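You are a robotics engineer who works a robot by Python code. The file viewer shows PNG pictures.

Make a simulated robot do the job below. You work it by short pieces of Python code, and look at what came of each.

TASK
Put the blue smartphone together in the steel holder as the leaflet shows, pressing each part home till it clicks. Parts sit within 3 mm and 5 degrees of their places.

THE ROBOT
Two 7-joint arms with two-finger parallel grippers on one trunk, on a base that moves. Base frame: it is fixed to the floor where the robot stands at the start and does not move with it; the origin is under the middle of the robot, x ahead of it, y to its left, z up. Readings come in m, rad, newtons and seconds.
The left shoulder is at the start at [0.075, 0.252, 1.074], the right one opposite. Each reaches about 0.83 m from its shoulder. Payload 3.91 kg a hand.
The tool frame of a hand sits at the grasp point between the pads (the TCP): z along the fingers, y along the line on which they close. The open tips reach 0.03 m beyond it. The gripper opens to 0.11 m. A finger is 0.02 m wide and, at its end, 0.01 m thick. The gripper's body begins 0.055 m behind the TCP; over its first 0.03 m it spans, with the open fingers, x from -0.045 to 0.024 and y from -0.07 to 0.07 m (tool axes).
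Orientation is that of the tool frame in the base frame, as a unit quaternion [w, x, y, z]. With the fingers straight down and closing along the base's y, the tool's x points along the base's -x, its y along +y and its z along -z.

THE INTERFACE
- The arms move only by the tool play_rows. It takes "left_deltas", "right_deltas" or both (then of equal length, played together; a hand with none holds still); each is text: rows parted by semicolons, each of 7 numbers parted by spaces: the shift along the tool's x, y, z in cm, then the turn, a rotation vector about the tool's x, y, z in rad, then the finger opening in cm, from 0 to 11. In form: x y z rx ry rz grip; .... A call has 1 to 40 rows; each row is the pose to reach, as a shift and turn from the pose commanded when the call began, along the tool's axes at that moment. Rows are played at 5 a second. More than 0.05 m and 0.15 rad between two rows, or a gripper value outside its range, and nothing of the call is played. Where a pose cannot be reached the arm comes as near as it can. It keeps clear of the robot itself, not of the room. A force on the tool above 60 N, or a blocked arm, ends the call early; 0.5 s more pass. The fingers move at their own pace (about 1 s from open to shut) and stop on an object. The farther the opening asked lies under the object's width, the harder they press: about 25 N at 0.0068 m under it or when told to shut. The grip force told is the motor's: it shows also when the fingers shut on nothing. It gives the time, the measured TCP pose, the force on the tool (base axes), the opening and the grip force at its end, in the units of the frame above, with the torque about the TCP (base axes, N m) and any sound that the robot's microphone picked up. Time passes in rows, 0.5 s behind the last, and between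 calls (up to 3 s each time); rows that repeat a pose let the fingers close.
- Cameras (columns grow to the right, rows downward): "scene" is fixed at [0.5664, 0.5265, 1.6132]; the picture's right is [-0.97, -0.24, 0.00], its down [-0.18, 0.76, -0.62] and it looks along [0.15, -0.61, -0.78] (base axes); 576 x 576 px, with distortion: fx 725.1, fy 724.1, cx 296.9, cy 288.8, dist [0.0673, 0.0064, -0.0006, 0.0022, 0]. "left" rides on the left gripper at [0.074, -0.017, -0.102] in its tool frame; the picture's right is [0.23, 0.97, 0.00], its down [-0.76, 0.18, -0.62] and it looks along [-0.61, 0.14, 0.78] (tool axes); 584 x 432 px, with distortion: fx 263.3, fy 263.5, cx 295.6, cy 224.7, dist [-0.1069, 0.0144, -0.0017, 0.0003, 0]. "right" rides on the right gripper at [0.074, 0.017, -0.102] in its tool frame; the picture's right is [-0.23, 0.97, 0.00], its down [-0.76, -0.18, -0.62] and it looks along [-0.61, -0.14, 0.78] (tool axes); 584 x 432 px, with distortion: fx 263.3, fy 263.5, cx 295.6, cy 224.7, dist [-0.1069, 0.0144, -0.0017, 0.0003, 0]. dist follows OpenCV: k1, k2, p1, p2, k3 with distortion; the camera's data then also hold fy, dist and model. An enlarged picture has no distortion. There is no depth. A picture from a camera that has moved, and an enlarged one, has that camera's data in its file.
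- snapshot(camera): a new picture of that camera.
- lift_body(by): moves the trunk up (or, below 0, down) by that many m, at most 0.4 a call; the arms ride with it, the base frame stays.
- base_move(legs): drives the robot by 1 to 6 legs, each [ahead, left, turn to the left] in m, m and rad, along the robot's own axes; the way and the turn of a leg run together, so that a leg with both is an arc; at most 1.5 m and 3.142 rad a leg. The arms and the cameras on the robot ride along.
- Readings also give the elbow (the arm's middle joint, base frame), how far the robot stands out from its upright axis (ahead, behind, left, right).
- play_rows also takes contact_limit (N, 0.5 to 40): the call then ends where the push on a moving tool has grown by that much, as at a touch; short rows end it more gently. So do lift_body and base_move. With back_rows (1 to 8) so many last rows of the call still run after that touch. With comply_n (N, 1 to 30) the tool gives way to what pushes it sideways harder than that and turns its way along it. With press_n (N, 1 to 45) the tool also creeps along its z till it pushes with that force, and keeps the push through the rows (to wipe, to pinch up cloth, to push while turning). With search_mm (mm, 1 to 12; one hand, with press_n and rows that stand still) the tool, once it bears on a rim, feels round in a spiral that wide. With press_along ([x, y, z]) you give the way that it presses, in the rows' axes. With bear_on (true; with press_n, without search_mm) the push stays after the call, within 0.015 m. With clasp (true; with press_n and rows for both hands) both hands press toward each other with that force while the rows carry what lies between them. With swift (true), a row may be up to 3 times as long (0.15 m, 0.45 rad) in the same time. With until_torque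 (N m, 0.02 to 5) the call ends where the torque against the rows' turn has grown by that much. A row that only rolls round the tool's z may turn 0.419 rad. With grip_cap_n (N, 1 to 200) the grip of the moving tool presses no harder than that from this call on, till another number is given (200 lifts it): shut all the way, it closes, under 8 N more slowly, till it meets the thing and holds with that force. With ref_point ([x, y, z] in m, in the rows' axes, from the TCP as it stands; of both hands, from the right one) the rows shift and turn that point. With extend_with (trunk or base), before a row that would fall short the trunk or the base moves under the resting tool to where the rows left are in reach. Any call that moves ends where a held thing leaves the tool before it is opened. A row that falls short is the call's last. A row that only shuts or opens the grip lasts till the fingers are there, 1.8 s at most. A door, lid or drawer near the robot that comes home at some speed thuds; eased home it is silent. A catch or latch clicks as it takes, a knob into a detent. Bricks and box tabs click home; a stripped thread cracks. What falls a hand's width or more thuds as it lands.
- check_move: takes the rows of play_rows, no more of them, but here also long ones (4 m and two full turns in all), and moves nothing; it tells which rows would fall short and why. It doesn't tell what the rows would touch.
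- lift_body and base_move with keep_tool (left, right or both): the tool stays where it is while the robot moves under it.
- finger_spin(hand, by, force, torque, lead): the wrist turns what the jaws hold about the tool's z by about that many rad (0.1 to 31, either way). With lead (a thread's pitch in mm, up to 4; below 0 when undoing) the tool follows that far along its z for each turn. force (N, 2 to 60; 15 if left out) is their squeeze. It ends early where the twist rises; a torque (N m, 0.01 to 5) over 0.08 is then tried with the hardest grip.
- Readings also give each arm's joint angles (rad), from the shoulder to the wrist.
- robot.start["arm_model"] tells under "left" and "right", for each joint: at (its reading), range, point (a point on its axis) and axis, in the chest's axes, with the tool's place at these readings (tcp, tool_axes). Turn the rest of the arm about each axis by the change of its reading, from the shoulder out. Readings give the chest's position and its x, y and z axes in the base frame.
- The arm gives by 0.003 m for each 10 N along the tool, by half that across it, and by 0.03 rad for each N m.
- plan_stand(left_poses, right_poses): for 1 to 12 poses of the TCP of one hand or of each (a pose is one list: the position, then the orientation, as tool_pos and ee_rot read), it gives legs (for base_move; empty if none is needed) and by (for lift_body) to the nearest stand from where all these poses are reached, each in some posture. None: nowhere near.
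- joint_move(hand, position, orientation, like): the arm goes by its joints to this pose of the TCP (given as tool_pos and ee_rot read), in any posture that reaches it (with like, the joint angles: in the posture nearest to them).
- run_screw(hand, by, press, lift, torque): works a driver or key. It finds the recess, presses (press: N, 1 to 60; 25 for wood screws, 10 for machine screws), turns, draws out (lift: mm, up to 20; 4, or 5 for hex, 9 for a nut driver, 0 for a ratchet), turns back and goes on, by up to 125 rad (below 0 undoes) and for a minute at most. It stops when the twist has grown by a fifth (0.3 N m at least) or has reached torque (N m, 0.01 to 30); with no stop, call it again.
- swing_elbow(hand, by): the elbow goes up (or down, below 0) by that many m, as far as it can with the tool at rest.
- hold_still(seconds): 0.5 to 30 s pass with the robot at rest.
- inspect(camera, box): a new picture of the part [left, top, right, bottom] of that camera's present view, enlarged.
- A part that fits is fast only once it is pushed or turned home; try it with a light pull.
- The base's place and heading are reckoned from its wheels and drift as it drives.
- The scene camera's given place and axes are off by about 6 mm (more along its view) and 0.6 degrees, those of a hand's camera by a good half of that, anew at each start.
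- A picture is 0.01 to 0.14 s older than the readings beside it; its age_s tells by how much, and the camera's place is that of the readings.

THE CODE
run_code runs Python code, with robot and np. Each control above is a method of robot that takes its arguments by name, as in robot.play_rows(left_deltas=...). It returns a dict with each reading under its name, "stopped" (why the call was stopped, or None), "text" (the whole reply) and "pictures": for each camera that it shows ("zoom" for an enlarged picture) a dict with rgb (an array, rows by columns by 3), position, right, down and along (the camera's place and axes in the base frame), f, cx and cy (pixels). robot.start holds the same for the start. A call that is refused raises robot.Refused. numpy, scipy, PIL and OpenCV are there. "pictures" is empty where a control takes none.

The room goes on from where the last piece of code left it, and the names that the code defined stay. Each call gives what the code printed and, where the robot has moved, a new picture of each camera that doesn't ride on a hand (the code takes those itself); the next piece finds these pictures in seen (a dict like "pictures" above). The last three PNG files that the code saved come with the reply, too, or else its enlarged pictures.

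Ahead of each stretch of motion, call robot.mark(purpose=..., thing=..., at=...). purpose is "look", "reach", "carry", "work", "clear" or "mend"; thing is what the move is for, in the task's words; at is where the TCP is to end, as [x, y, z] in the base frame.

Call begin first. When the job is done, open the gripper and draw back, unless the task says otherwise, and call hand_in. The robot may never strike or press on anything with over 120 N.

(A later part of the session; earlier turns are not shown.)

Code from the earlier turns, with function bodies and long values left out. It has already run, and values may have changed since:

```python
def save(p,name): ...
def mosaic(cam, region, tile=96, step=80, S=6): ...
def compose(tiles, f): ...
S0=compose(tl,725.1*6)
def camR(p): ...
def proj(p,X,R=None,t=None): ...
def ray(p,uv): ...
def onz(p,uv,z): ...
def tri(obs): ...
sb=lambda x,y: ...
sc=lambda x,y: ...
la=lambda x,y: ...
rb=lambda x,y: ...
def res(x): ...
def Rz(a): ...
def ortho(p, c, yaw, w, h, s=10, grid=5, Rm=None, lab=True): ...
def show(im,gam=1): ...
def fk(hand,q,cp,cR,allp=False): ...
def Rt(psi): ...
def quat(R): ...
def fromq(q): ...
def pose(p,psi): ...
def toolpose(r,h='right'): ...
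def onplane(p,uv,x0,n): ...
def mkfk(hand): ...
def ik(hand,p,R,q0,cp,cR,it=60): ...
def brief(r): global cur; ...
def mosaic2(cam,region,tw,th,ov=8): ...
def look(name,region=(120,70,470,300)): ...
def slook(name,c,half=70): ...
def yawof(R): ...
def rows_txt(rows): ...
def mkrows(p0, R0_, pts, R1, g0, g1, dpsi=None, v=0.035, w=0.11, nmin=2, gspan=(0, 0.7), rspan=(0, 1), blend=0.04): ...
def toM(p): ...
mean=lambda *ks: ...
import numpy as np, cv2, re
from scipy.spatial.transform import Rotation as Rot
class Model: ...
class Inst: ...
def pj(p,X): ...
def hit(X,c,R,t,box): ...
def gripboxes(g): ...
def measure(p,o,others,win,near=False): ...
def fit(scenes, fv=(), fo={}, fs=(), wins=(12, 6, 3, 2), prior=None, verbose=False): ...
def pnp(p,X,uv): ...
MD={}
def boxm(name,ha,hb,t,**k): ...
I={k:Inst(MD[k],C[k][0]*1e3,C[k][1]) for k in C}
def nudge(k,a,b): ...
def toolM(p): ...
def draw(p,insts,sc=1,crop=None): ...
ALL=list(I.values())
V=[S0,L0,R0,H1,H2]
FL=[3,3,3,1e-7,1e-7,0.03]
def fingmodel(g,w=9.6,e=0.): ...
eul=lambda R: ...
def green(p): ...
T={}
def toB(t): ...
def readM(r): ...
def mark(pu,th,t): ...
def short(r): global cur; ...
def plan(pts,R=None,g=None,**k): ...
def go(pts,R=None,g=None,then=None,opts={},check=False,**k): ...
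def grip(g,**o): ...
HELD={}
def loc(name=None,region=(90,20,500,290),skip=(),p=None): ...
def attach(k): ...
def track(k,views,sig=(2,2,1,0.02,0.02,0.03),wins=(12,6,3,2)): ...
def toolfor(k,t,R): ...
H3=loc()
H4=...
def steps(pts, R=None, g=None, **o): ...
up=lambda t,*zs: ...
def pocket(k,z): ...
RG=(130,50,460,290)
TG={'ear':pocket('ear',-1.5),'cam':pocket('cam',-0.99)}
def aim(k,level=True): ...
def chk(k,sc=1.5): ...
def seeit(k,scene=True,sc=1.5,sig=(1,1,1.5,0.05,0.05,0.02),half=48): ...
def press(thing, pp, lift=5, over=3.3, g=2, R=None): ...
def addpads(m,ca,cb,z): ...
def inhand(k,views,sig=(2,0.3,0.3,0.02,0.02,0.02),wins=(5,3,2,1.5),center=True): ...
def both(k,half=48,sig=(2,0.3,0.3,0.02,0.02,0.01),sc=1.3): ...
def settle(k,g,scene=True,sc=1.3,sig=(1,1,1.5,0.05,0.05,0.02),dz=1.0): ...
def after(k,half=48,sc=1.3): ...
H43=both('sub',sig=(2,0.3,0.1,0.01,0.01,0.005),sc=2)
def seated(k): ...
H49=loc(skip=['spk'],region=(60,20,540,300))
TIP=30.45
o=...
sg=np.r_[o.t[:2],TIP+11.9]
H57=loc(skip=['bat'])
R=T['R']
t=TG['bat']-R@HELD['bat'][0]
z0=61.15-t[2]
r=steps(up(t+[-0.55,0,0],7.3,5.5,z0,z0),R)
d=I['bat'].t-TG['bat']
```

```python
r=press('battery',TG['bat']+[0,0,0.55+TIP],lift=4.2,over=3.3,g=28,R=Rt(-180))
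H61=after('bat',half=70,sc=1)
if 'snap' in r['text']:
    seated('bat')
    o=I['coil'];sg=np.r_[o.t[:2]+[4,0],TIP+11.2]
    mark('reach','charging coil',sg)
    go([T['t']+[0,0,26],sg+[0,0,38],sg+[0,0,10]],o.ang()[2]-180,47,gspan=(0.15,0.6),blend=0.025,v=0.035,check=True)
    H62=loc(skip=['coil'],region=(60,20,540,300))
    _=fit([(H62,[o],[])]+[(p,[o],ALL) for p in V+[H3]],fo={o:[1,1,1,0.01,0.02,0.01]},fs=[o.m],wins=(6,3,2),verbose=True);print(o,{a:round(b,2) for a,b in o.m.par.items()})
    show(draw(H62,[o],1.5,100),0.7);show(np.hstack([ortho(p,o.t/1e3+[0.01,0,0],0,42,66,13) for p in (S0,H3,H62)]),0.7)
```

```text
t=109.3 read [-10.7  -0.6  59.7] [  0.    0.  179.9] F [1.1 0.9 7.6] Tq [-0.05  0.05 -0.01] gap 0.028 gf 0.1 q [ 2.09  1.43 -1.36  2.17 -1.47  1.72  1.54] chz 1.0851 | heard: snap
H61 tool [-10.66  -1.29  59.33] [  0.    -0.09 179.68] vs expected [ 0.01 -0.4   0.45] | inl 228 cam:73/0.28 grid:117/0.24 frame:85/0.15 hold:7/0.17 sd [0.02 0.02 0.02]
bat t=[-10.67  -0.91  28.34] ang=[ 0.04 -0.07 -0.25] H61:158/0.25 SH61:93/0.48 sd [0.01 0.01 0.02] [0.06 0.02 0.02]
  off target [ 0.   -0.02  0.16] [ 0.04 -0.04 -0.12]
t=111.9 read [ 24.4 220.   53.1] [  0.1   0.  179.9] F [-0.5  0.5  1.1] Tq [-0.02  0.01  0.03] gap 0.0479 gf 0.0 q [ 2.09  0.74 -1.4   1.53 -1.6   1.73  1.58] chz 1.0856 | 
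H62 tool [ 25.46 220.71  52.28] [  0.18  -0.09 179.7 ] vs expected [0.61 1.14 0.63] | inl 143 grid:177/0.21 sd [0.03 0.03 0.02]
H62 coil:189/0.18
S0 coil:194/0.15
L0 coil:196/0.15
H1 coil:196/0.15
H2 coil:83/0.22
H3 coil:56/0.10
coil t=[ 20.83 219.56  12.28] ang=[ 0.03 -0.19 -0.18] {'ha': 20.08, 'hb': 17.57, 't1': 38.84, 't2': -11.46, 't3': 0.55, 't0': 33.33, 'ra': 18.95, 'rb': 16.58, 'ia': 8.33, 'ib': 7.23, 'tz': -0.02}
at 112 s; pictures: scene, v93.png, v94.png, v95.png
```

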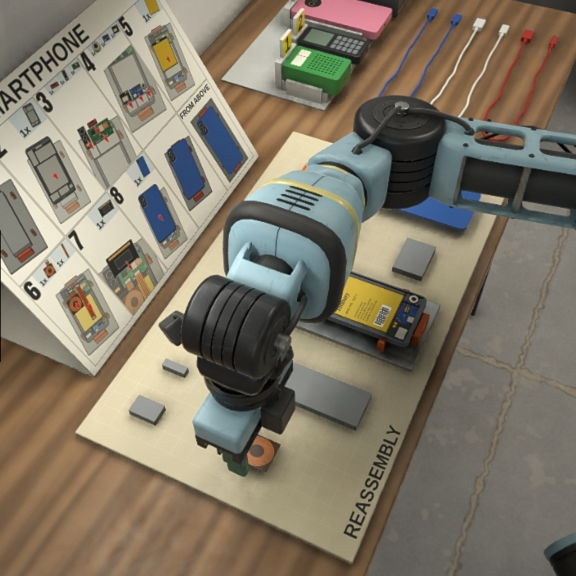

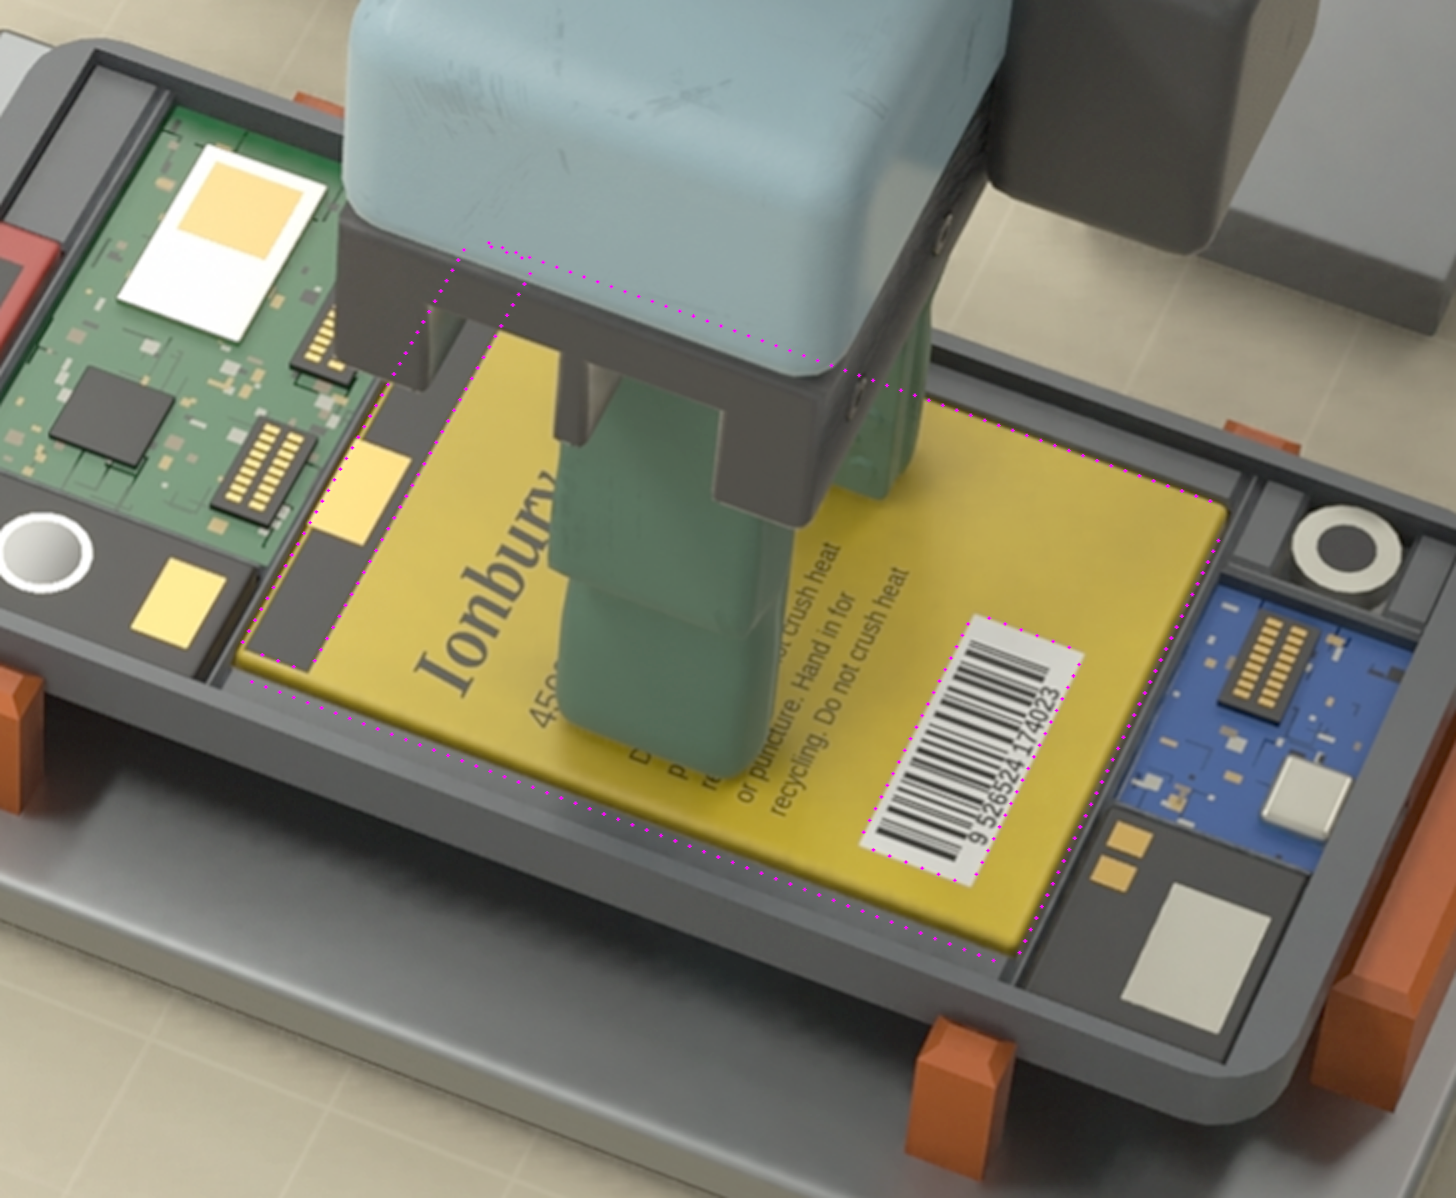

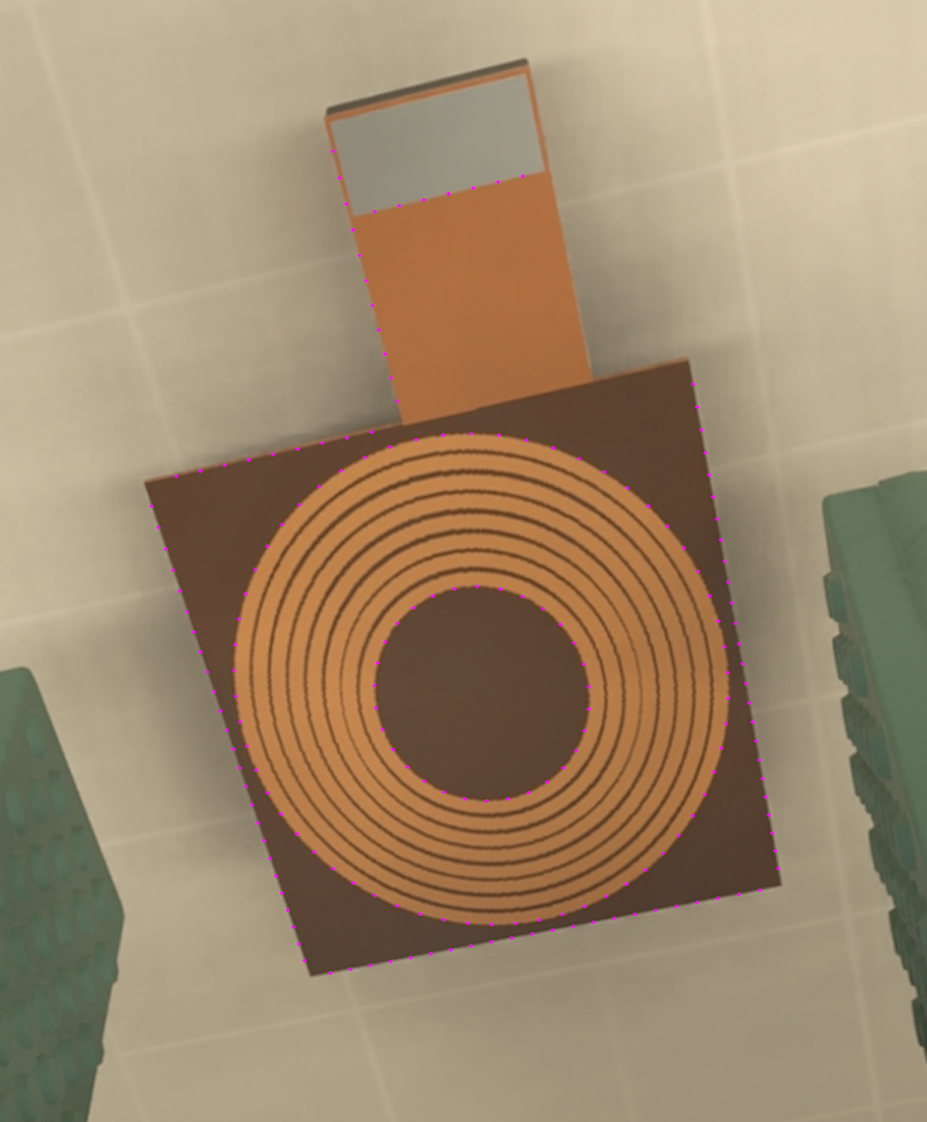

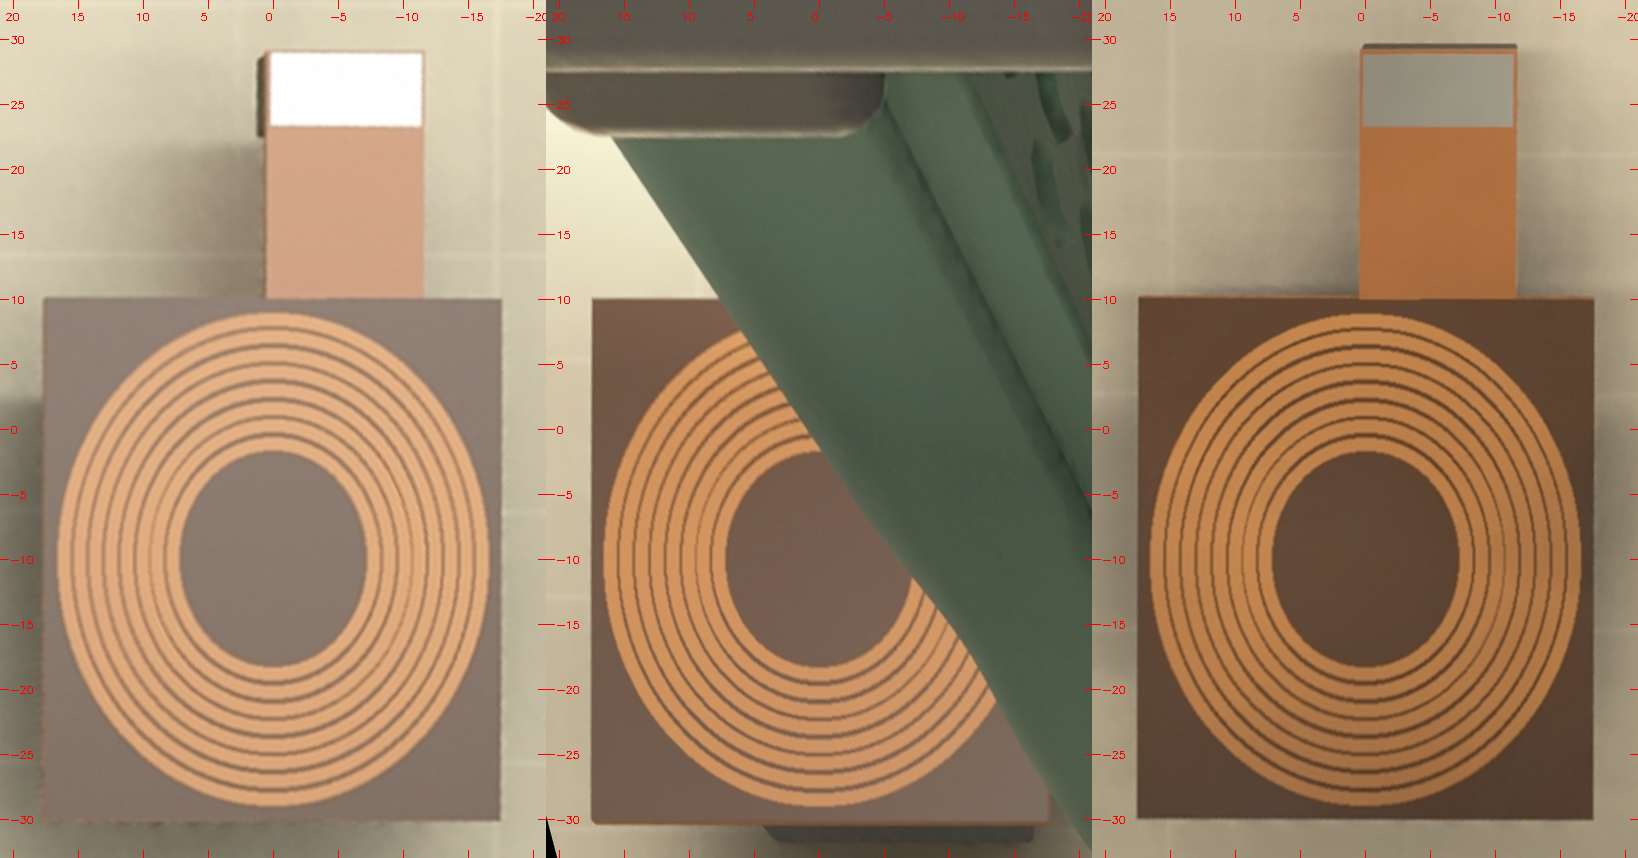

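```python
sg=np.r_[o.t[:2]+[4,0.4],TIP+10.95]
r=steps(up(sg,6,2,0,0),Rt(o.ang()[2]-180),g=[44,41,41,41])
H63=loc(region=RG)
dep=o.t[2]-(T['t'][2]-TIP);print('depth',dep)
mbp=MD['mb'].par;cp_=MD['coil'].par
sock1=TG['mb']+I['frame'].R@[mbp['ka'],mbp['kb1'],0];sock2=TG['mb']+I['frame'].R@[mbp['ka'],mbp['kb2'],0];sock3=TG['sub']+I['frame'].R@[MD['sub'].par['ka'],MD['sub'].par['kb'],0]
TG['coil']=sock1-I['frame'].R@[(cp_['t0']+cp_['t1'])/2,(cp_['t2']+cp_['t3'])/2,0];TG['coil'][2]=I['frame'].t[2]-0.95
TG['flex']=(sock2+sock3)/2;TG['flex'][2]=I['frame'].t[2]-1.05
print(sock1,sock2,sock3,np.linalg.norm(sock2-sock3),TG['coil'],TG['flex'])
if 0.9<dep<2.3:
    r=grip(28,grip_cap_n=8)
    H64=loc(region=RG,skip=['coil']);attach('coil');inhand('coil',[H64],sig=(2,0.3,0.1,0.02,0.02,0.02),wins=(10,5,3,2))
    show(draw(H64,[I['coil']],1.3,100),0.7)
```

```text
t=112.9 read [ 23.9 218.6  40.7] [  -0.6   -0.1 -179.9] F [-0.4 -0.1  0.2] Tq [ 0.02 -0.02 -0.04] gap 0.0411 gf 0.0 q [ 2.07  0.76 -1.4   1.55 -1.61  1.7   1.58] chz 1.0856 | 
H63 tool [ 24.83 219.53  41.17] [ -0.5    0.02 179.82] vs expected [-0.   -0.43 -0.23] | inl 250 coil:189/0.21 grid:85/0.20 sd [0.04 0.06 0.03]
depth 1.5530958907383656
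[38.4686  4.9471 25.6883] [ 38.4239 -15.112   25.6885] [-62.8036 -14.9209  25.6366] 101.227733963996 [ 2.3964 10.4864 29.2689] [-12.1898 -15.0165  29.1689]
t=114.0 read [ 23.8 218.5  41.1] [  -0.6   -0.1 -179.9] F [-0.6 -0.3 -0.2] Tq [-0.02 -0.    0.  ] gap 0.0344 gf 7.3 q [ 2.07  0.76 -1.4   1.55 -1.61  1.7   1.58] chz 1.0856 | right_mean force: [0.14, -0.1, -0.46]
H64 tool [ 24.75 219.44  41.59] [ -0.5    0.01 179.83] vs expected [-0.07 -0.09  0.42] | inl 70 grid:85/0.23 sd [0.06 0.09 0.04]
coil t=[ 20.74 219.81  12.46] ang=[-0.23  0.08 -0.15] H64:137/0.11 sd [0.04 0.01 0.07] [0.08 0.07 0.03]
  in hand [-4.02 -0.11 29.13] change [-0.09 -0.03 -0.18]
at 114 s; pictures: scene, v96.png
```

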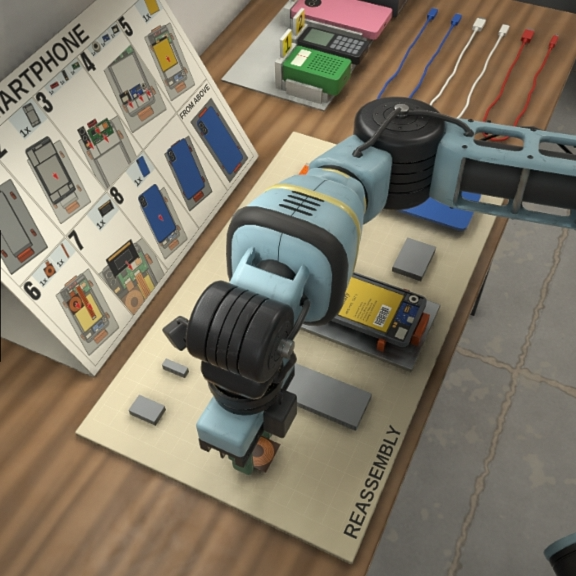

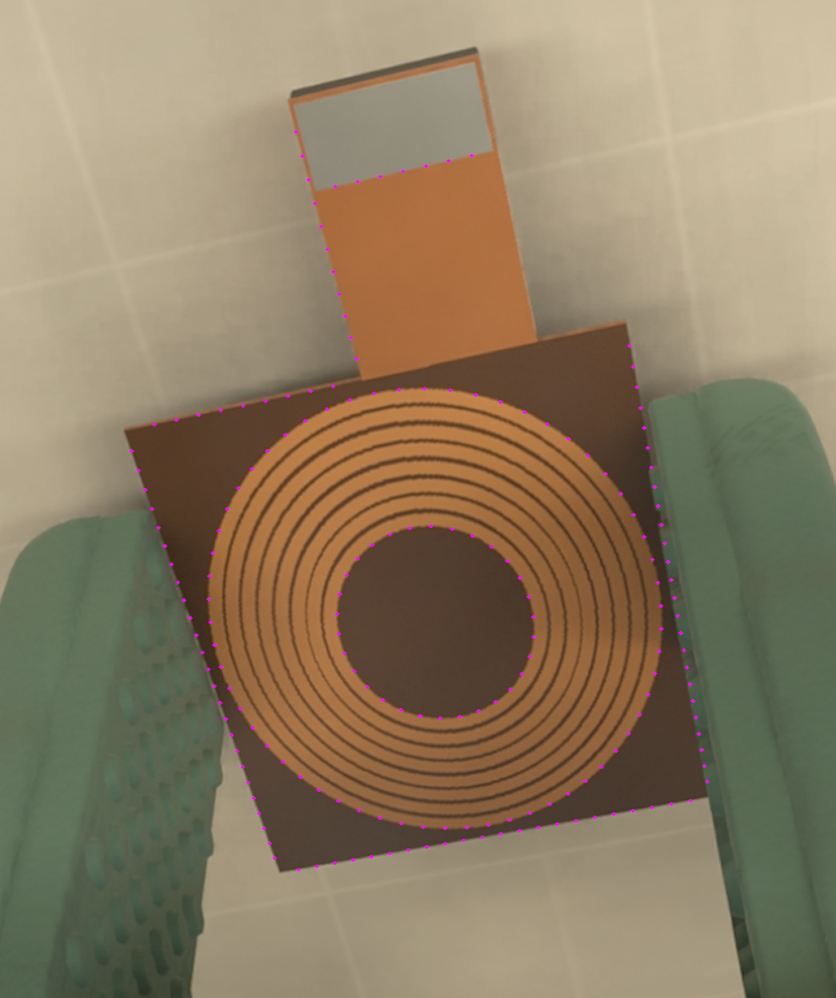

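```python
t,R=aim('coil');R=Rot.from_euler('x',-0.25,degrees=True).as_matrix()@R;t=TG['coil']-R@HELD['coil'][0]
mark('carry','charging coil',t+[0,0,2.5])
go([T['t']+[0,0,38],t+[0,0,24],t+[0,0,7]],R,blend=0.022,v=0.03,check=True)
H65=both('coil',half=48,sig=(2,0.3,0.2,0.02,0.02,0.005),sc=1.2)
```

```text
t=117.0 read [ 5.1  8.6 65.5] [   0.5   -0.1 -179.8] F [ 0.8  0.  -0.5] Tq [0.02 0.01 0.  ] gap 0.0344 gf 6.4 q [ 2.08  1.38 -1.33  2.09 -1.48  1.76  1.52] chz 1.0835 | 
H65 tool [ 6.56  9.34 65.67] [  0.52  -0.13 179.8 ] vs expected [ 0.15 -1.16  0.27] | inl 444 cam:96/0.25 sh:48/0.15 grid:213/0.18 frame:158/0.14 hold:34/0.64 sd [0.01 0.01 0.01]
coil t=[ 2.56  9.18 36.68] ang=[-1.16  0.04 -0.19] H65:128/0.14 SH65:10/0.78 sd [0.03 0.01 0.06] [0.08 0.06 0.03]
  in hand [-3.93 -0.09 29.01] change [ 0.08  0.02 -0.13]
  off target [ 0.17 -1.31  7.41] [-1.16  0.07 -0.07]
at 117 s; pictures: scene, v97.png, v98.png
```

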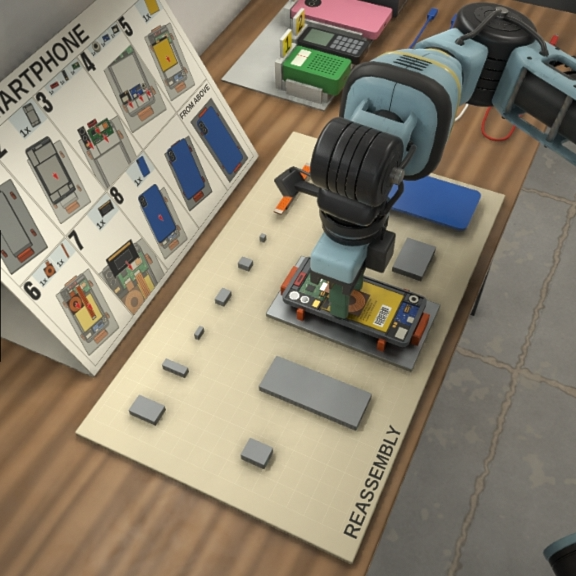

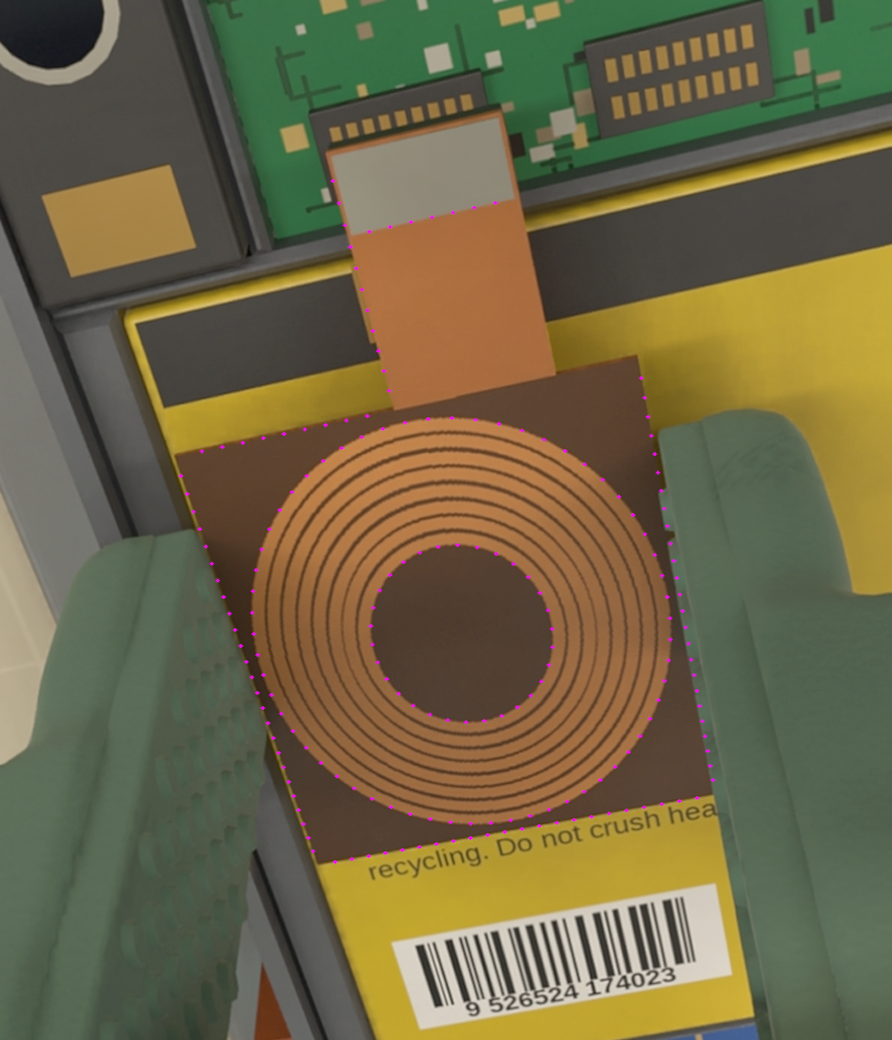

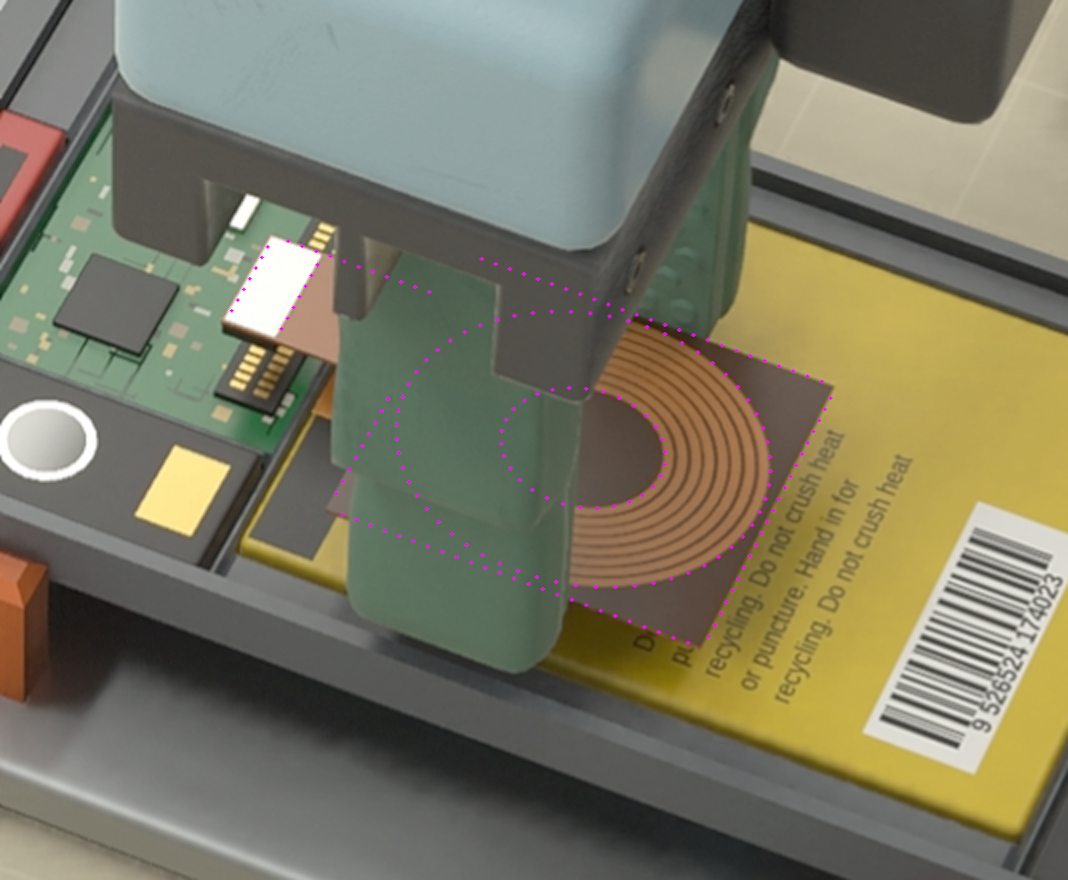

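```python
R=Rot.from_euler('x',0.5,degrees=True).as_matrix()@T['R'];t=TG['coil']-R@HELD['coil'][0]
z0=60.9-t[2]
r=steps(up(t+[0.1,-0.45,0],6.2,4.2,z0,z0),R)
H66=chk('coil',1.2)
d=I['coil'].t-TG['coil']
if np.abs(d[:2]).max()<0.45 and d[2]<3.3 and abs(I['coil'].ang()[2]+0.13)<0.4: H67=settle('coil',38.3,sc=1.2)
```

```text
t=117.9 read [ 5.9  9.4 61. ] [  -0.1    0.2 -179.8] F [ 0.7  0.6 -0.4] Tq [ 0.02 -0.01 -0.03] gap 0.0344 gf 6.4 q [ 2.06  1.39 -1.33  2.1  -1.49  1.74  1.51] chz 1.0835 | 
H66 tool [ 6.11  9.98 60.94] [ -0.11   0.08 179.82] vs expected [-0.39  0.03  0.04] | inl 292 cam:96/0.25 sh:2/0.13 grid:105/0.27 frame:118/0.07 hold:25/0.35 sd [0.02 0.02 0.01]
coil t=[ 2.19 10.13 31.93] ang=[-0.57 -0.12 -0.11] H66:128/0.10 sd [0.01 0.01 0.01] [0.06 0.04 0.03]
  in hand [-3.96 -0.09 29.01] change [-0.02  0.   -0.  ]
  off target [-0.21 -0.35  2.66] [-0.57 -0.09  0.01]
t=118.5 read [ 5.8  9.3 61. ] [  -0.1    0.2 -179.8] F [-0.2  0.5  0.1] Tq [ 0.01 -0.02  0.02] gap 0.0389 gf 0.0 q [ 2.06  1.39 -1.33  2.1  -1.49  1.74  1.51] chz 1.0835 | right_mean force: [-0.13, 0.17, -0.14]
H67 tool [ 6.07  9.9  60.91] [ -0.1    0.07 179.82] vs expected [-0.03 -0.07 -0.03] | inl 295 cam:96/0.26 sh:2/0.19 grid:106/0.26 frame:116/0.07 hold:26/0.36 sd [0.02 0.02 0.01]
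coil t=[ 2.34 10.49 30.65] ang=[-0.15 -0.07 -0.39] H67:177/0.13 SH67:14/0.28 sd [0.02 0.01 0.04] [0.07 0.05 0.02]
  off target [-0.05  0.01  1.38] [-0.15 -0.04 -0.26]
at 119 s; pictures: scene, v99.png, v100.png, v101.png
```

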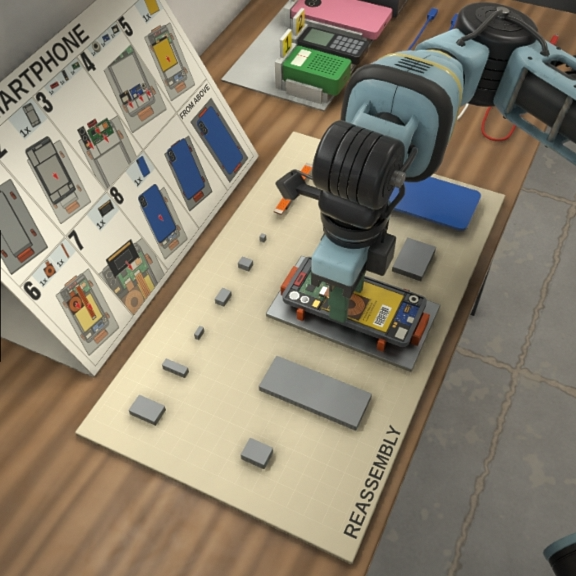

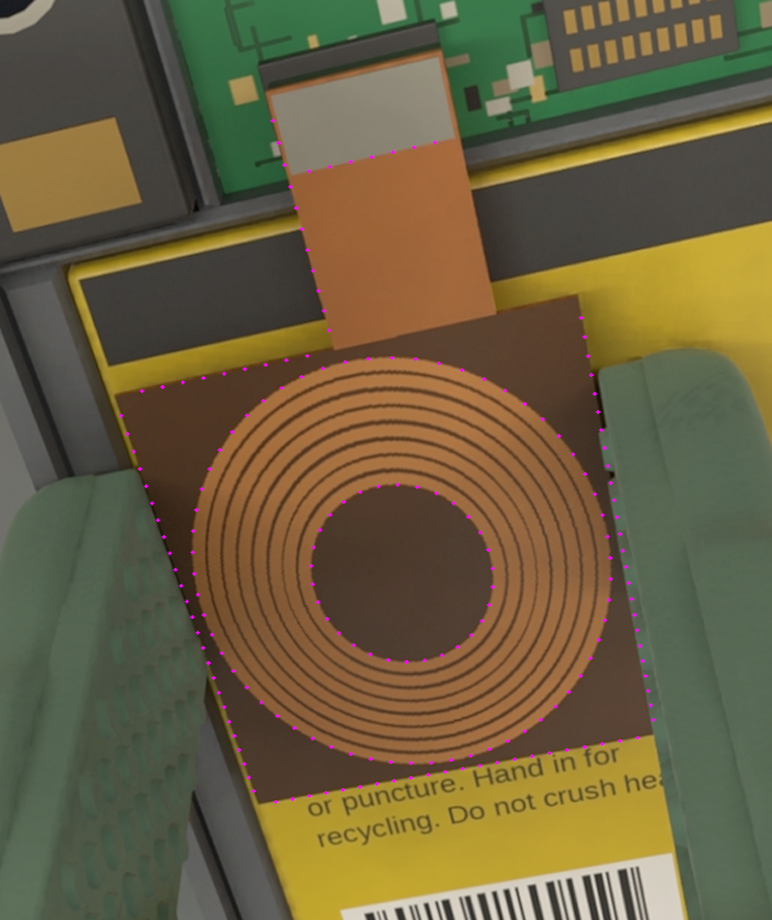

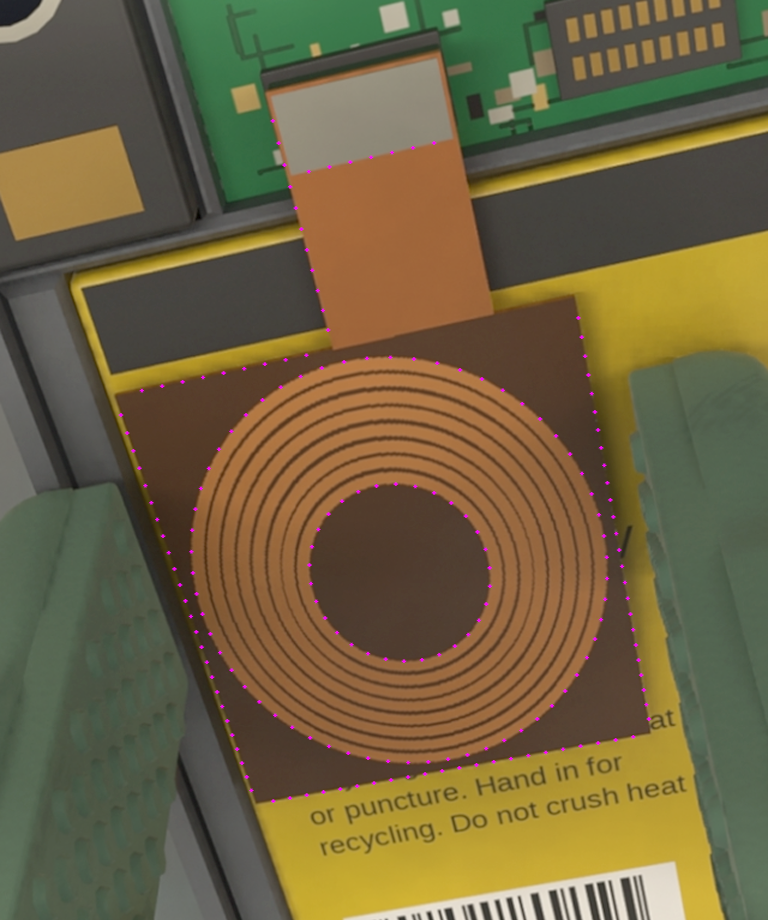

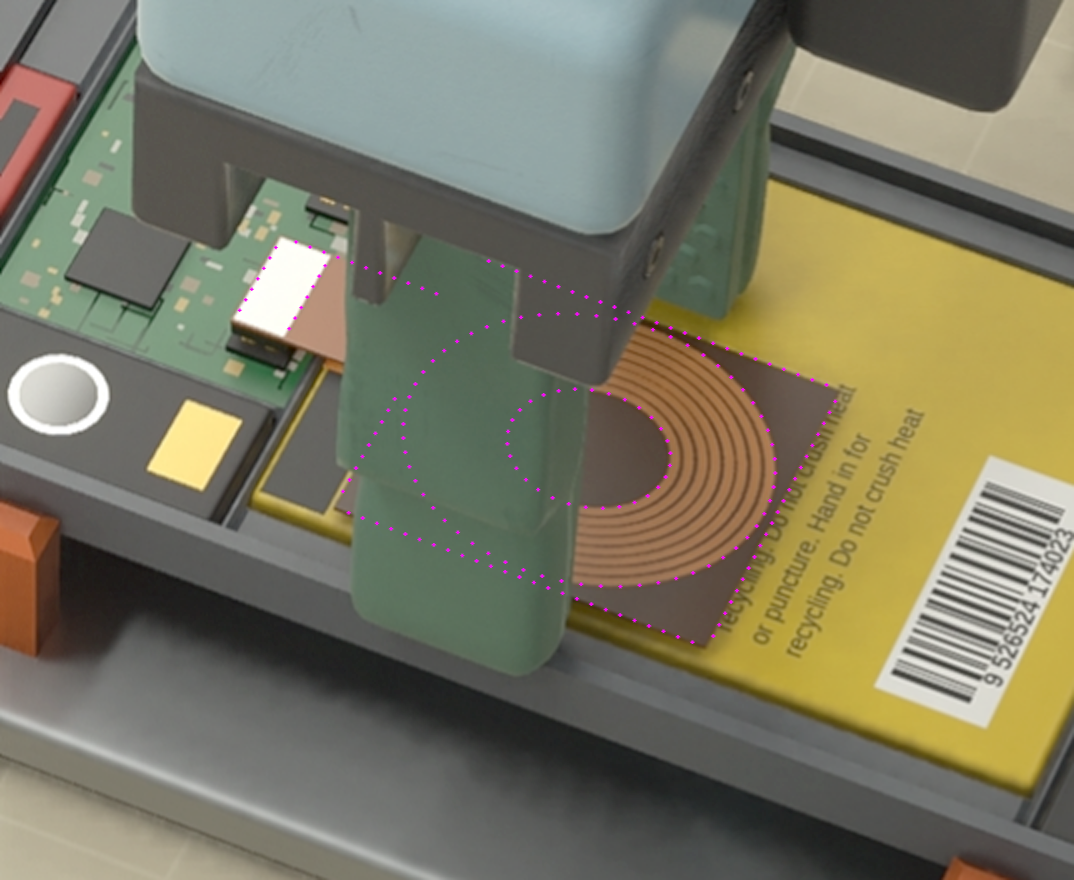

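```python
r=press('charging coil',TG['coil']+[9.5,-1.5,TIP],lift=4.7,over=3.3,g=6,R=Rt(-180.1))
H68=after('coil',sc=1.2)
if 'snap' in r['text']:
    seated('coil')
    o=I['flex'];sg=np.r_[o.t[:2],TIP+10.9]
    mark('reach','orange flex cable',sg)
    go([T['t']+[0,0,26],sg+[0,0,38],sg+[0,0,10]],o.ang()[2]-180,24,dpsi=90,w=0.14,gspan=(0.15,0.6),blend=0.022,v=0.035,check=True)
    H69=loc(skip=['flex'],region=(60,10,540,300))
    m=Model('flex',ha=53.6,hb=6.05,sa=47.8,sb=53.4,sw=5.75,th=0.4);m.rect('-ha','ha','-hb','hb',0,facing=-1);m.rect(-45,45,'-hb','hb','-th',only='lr',facing=1,tag='bot');m.rect('-sa','sa','-sw','sw',0,only='tb',step=1,w=2);m.done(MD['flex'].occ);MD['flex']=m;o.m=m
    _=fit([(H69,[o],[]),(H49,[o],[])]+[(p,[o],ALL) for p in V[:4]],fo={o:[1,1,1,0.01,0.01,0.01]},fs=[o.m],wins=(6,3,2),verbose=True);print(o,{a:round(b,2) for a,b in o.m.par.items()})
    show(draw(H69,[o],1.3,100),0.7)
```

```text
t=122.5 read [12.1  9.1 59.5] [  -0.1    0.1 -179.8] F [-0.9 -2.3  5.9] Tq [-0.05  0.02 -0.02] gap 0.0073 gf 2.7 q [ 2.06  1.39 -1.32  2.08 -1.49  1.73  1.49] chz 1.0847 | heard: snap
H68 tool [12.18  8.71 59.84] [ -0.06   0.05 179.82] vs expected [ 0.28 -0.28  0.43] | inl 332 cam:96/0.26 sh:7/0.25 grid:126/0.24 frame:143/0.08 hold:26/0.25 sd [0.02 0.02 0.01]
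coil t=[ 2.39 10.69 29.44] ang=[-0.83 -0.04 -0.51] H68:30/0.11 SH68:72/0.20 sd [0.02 0.03 0.04] [0.15 0.16 0.06]
  off target [-0.01  0.2   0.17] [-0.83 -0.01 -0.38]
t=125.8 read [ 155.8 -159.2   51.7] [ -0.1   0.1 -89.9] F [ 0.4  0.4 -0.4] Tq [-0.   -0.04 -0.01] gap 0.0247 gf 0.0 q [ 1.98  1.6  -1.3   1.58 -1.57  1.7  -0.8 ] chz 1.084 | 
H69 tool [ 156.46 -159.3    51.79] [  0.15  -0.02 -90.21] vs expected [1.13 0.43 0.44] | inl 388 sh:189/0.35 grid:171/0.23 cover:126/0.23 sd [0.02 0.03 0.01]
H69 flex:153/0.15
H49 flex:63/0.16
S0 flex:153/0.09
L0 flex:153/0.11
R0 flex:160/0.09
H1 flex:153/0.10
flex t=[ 155.37 -159.66   12.18] ang=[ 0.44 -0.05 89.88] {'ha': 53.62, 'hb': 6.03, 'sa': 47.9, 'sb': 53.4, 'sw': 5.76, 'th': 0.32}
at 126 s; pictures: scene, v102.png, v103.png, v104.png
```

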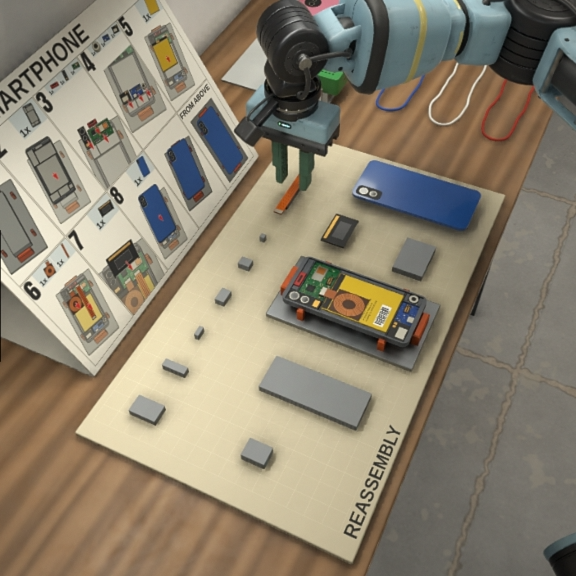

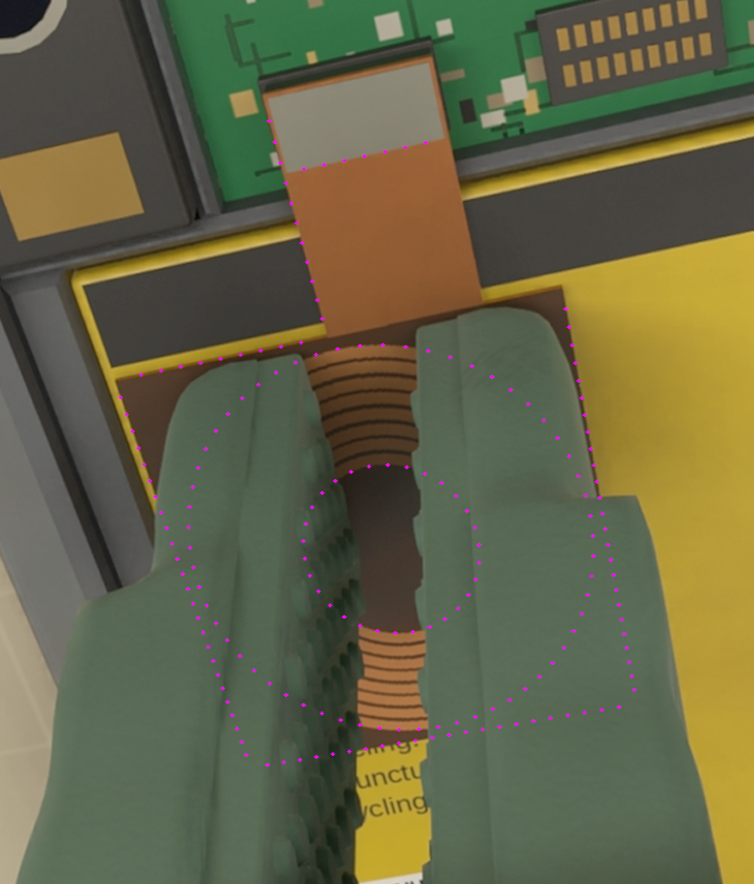

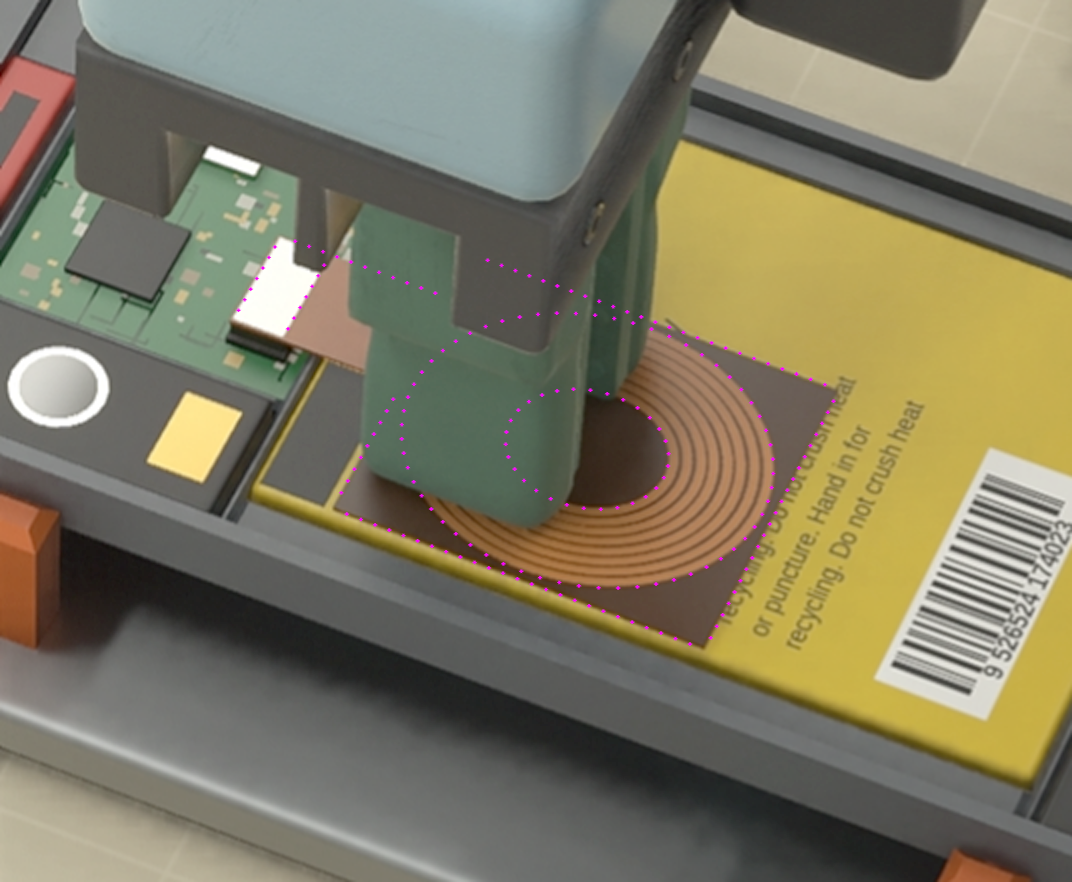

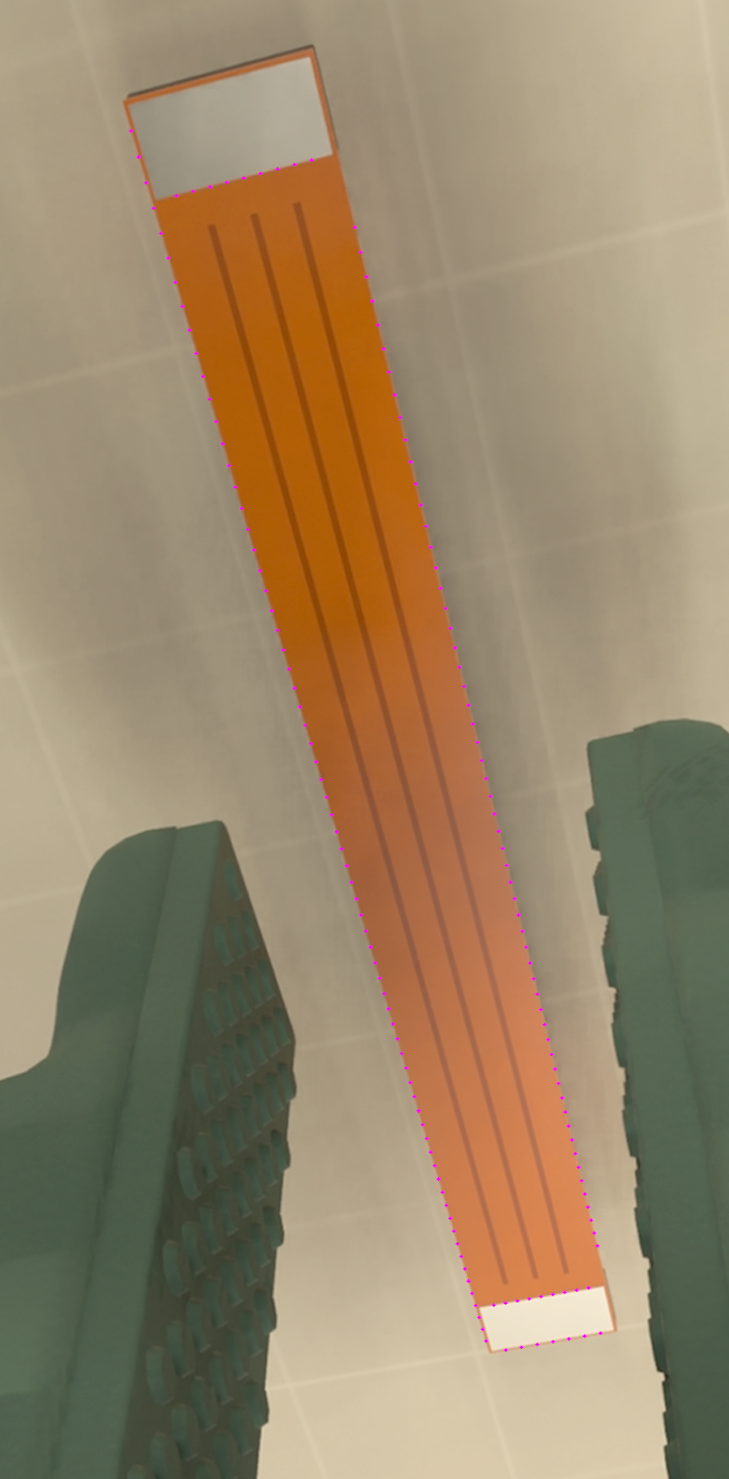

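```python
o.R=Rz(np.radians(89.88))
sg=np.r_[o.t[:2]+[0.5,0],TIP+10.85]
r=steps(up(sg,6,2,0,0),Rt(o.ang()[2]-180),g=[21,18,18,18])
H70=loc(region=(130,20,460,290))
dep=o.t[2]-(T['t'][2]-TIP);print('depth',dep)
if 0.95<dep<2.3:
    r=grip(5,grip_cap_n=8)
    H71=loc(region=(130,20,460,290),skip=['flex']);attach('flex');inhand('flex',[H71],sig=(2,0.3,0.1,0.02,0.02,0.02),wins=(10,5,3,2))
    show(draw(H71,[I['flex']],1.1,100),0.7)
```

```text
t=126.7 read [ 157.4 -157.9   40.4] [ -0.1   0.1 -89.8] F [-0.2  0.5 -0.1] Tq [-0.05 -0.03  0.  ] gap 0.0182 gf 0.0 q [ 1.96  1.61 -1.32  1.59 -1.56  1.66 -0.8 ] chz 1.084 | 
H70 tool [ 155.72 -159.03   40.74] [ -0.    -0.03 -90.03] vs expected [-0.15  0.63 -0.56] | inl 320 sh:56/0.42 flex:115/0.18 grid:109/0.15 cover:96/0.25 sd [0.03 0.03 0.02]
depth 1.8852875790067873
t=127.7 read [ 157.3 -157.9   40.4] [ -0.1   0.1 -89.8] F [-0.4 -0.6  0.1] Tq [-0.    0.02 -0.01] gap 0.0116 gf 7.4 q [ 1.96  1.61 -1.32  1.59 -1.56  1.66 -0.8 ] chz 1.084 | right_mean force: [-0.11, 0.24, 0.19]
H71 tool [ 155.69 -159.11   40.72] [ -0.03  -0.02 -90.04] vs expected [-0.03 -0.08 -0.03] | inl 215 sh:57/0.42 grid:113/0.18 cover:96/0.22 sd [0.04 0.04 0.02]
flex t=[ 155.58 -159.7    12.21] ang=[-0.2   0.03 89.95] H71:71/0.12 sd [0.02 0.05 0.1 ] [0.31 0.52 0.05]
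  in hand [-0.58 -0.1  28.51] change [-0.04 -0.02 -0.03]
at 128 s; pictures: scene, v105.png
```

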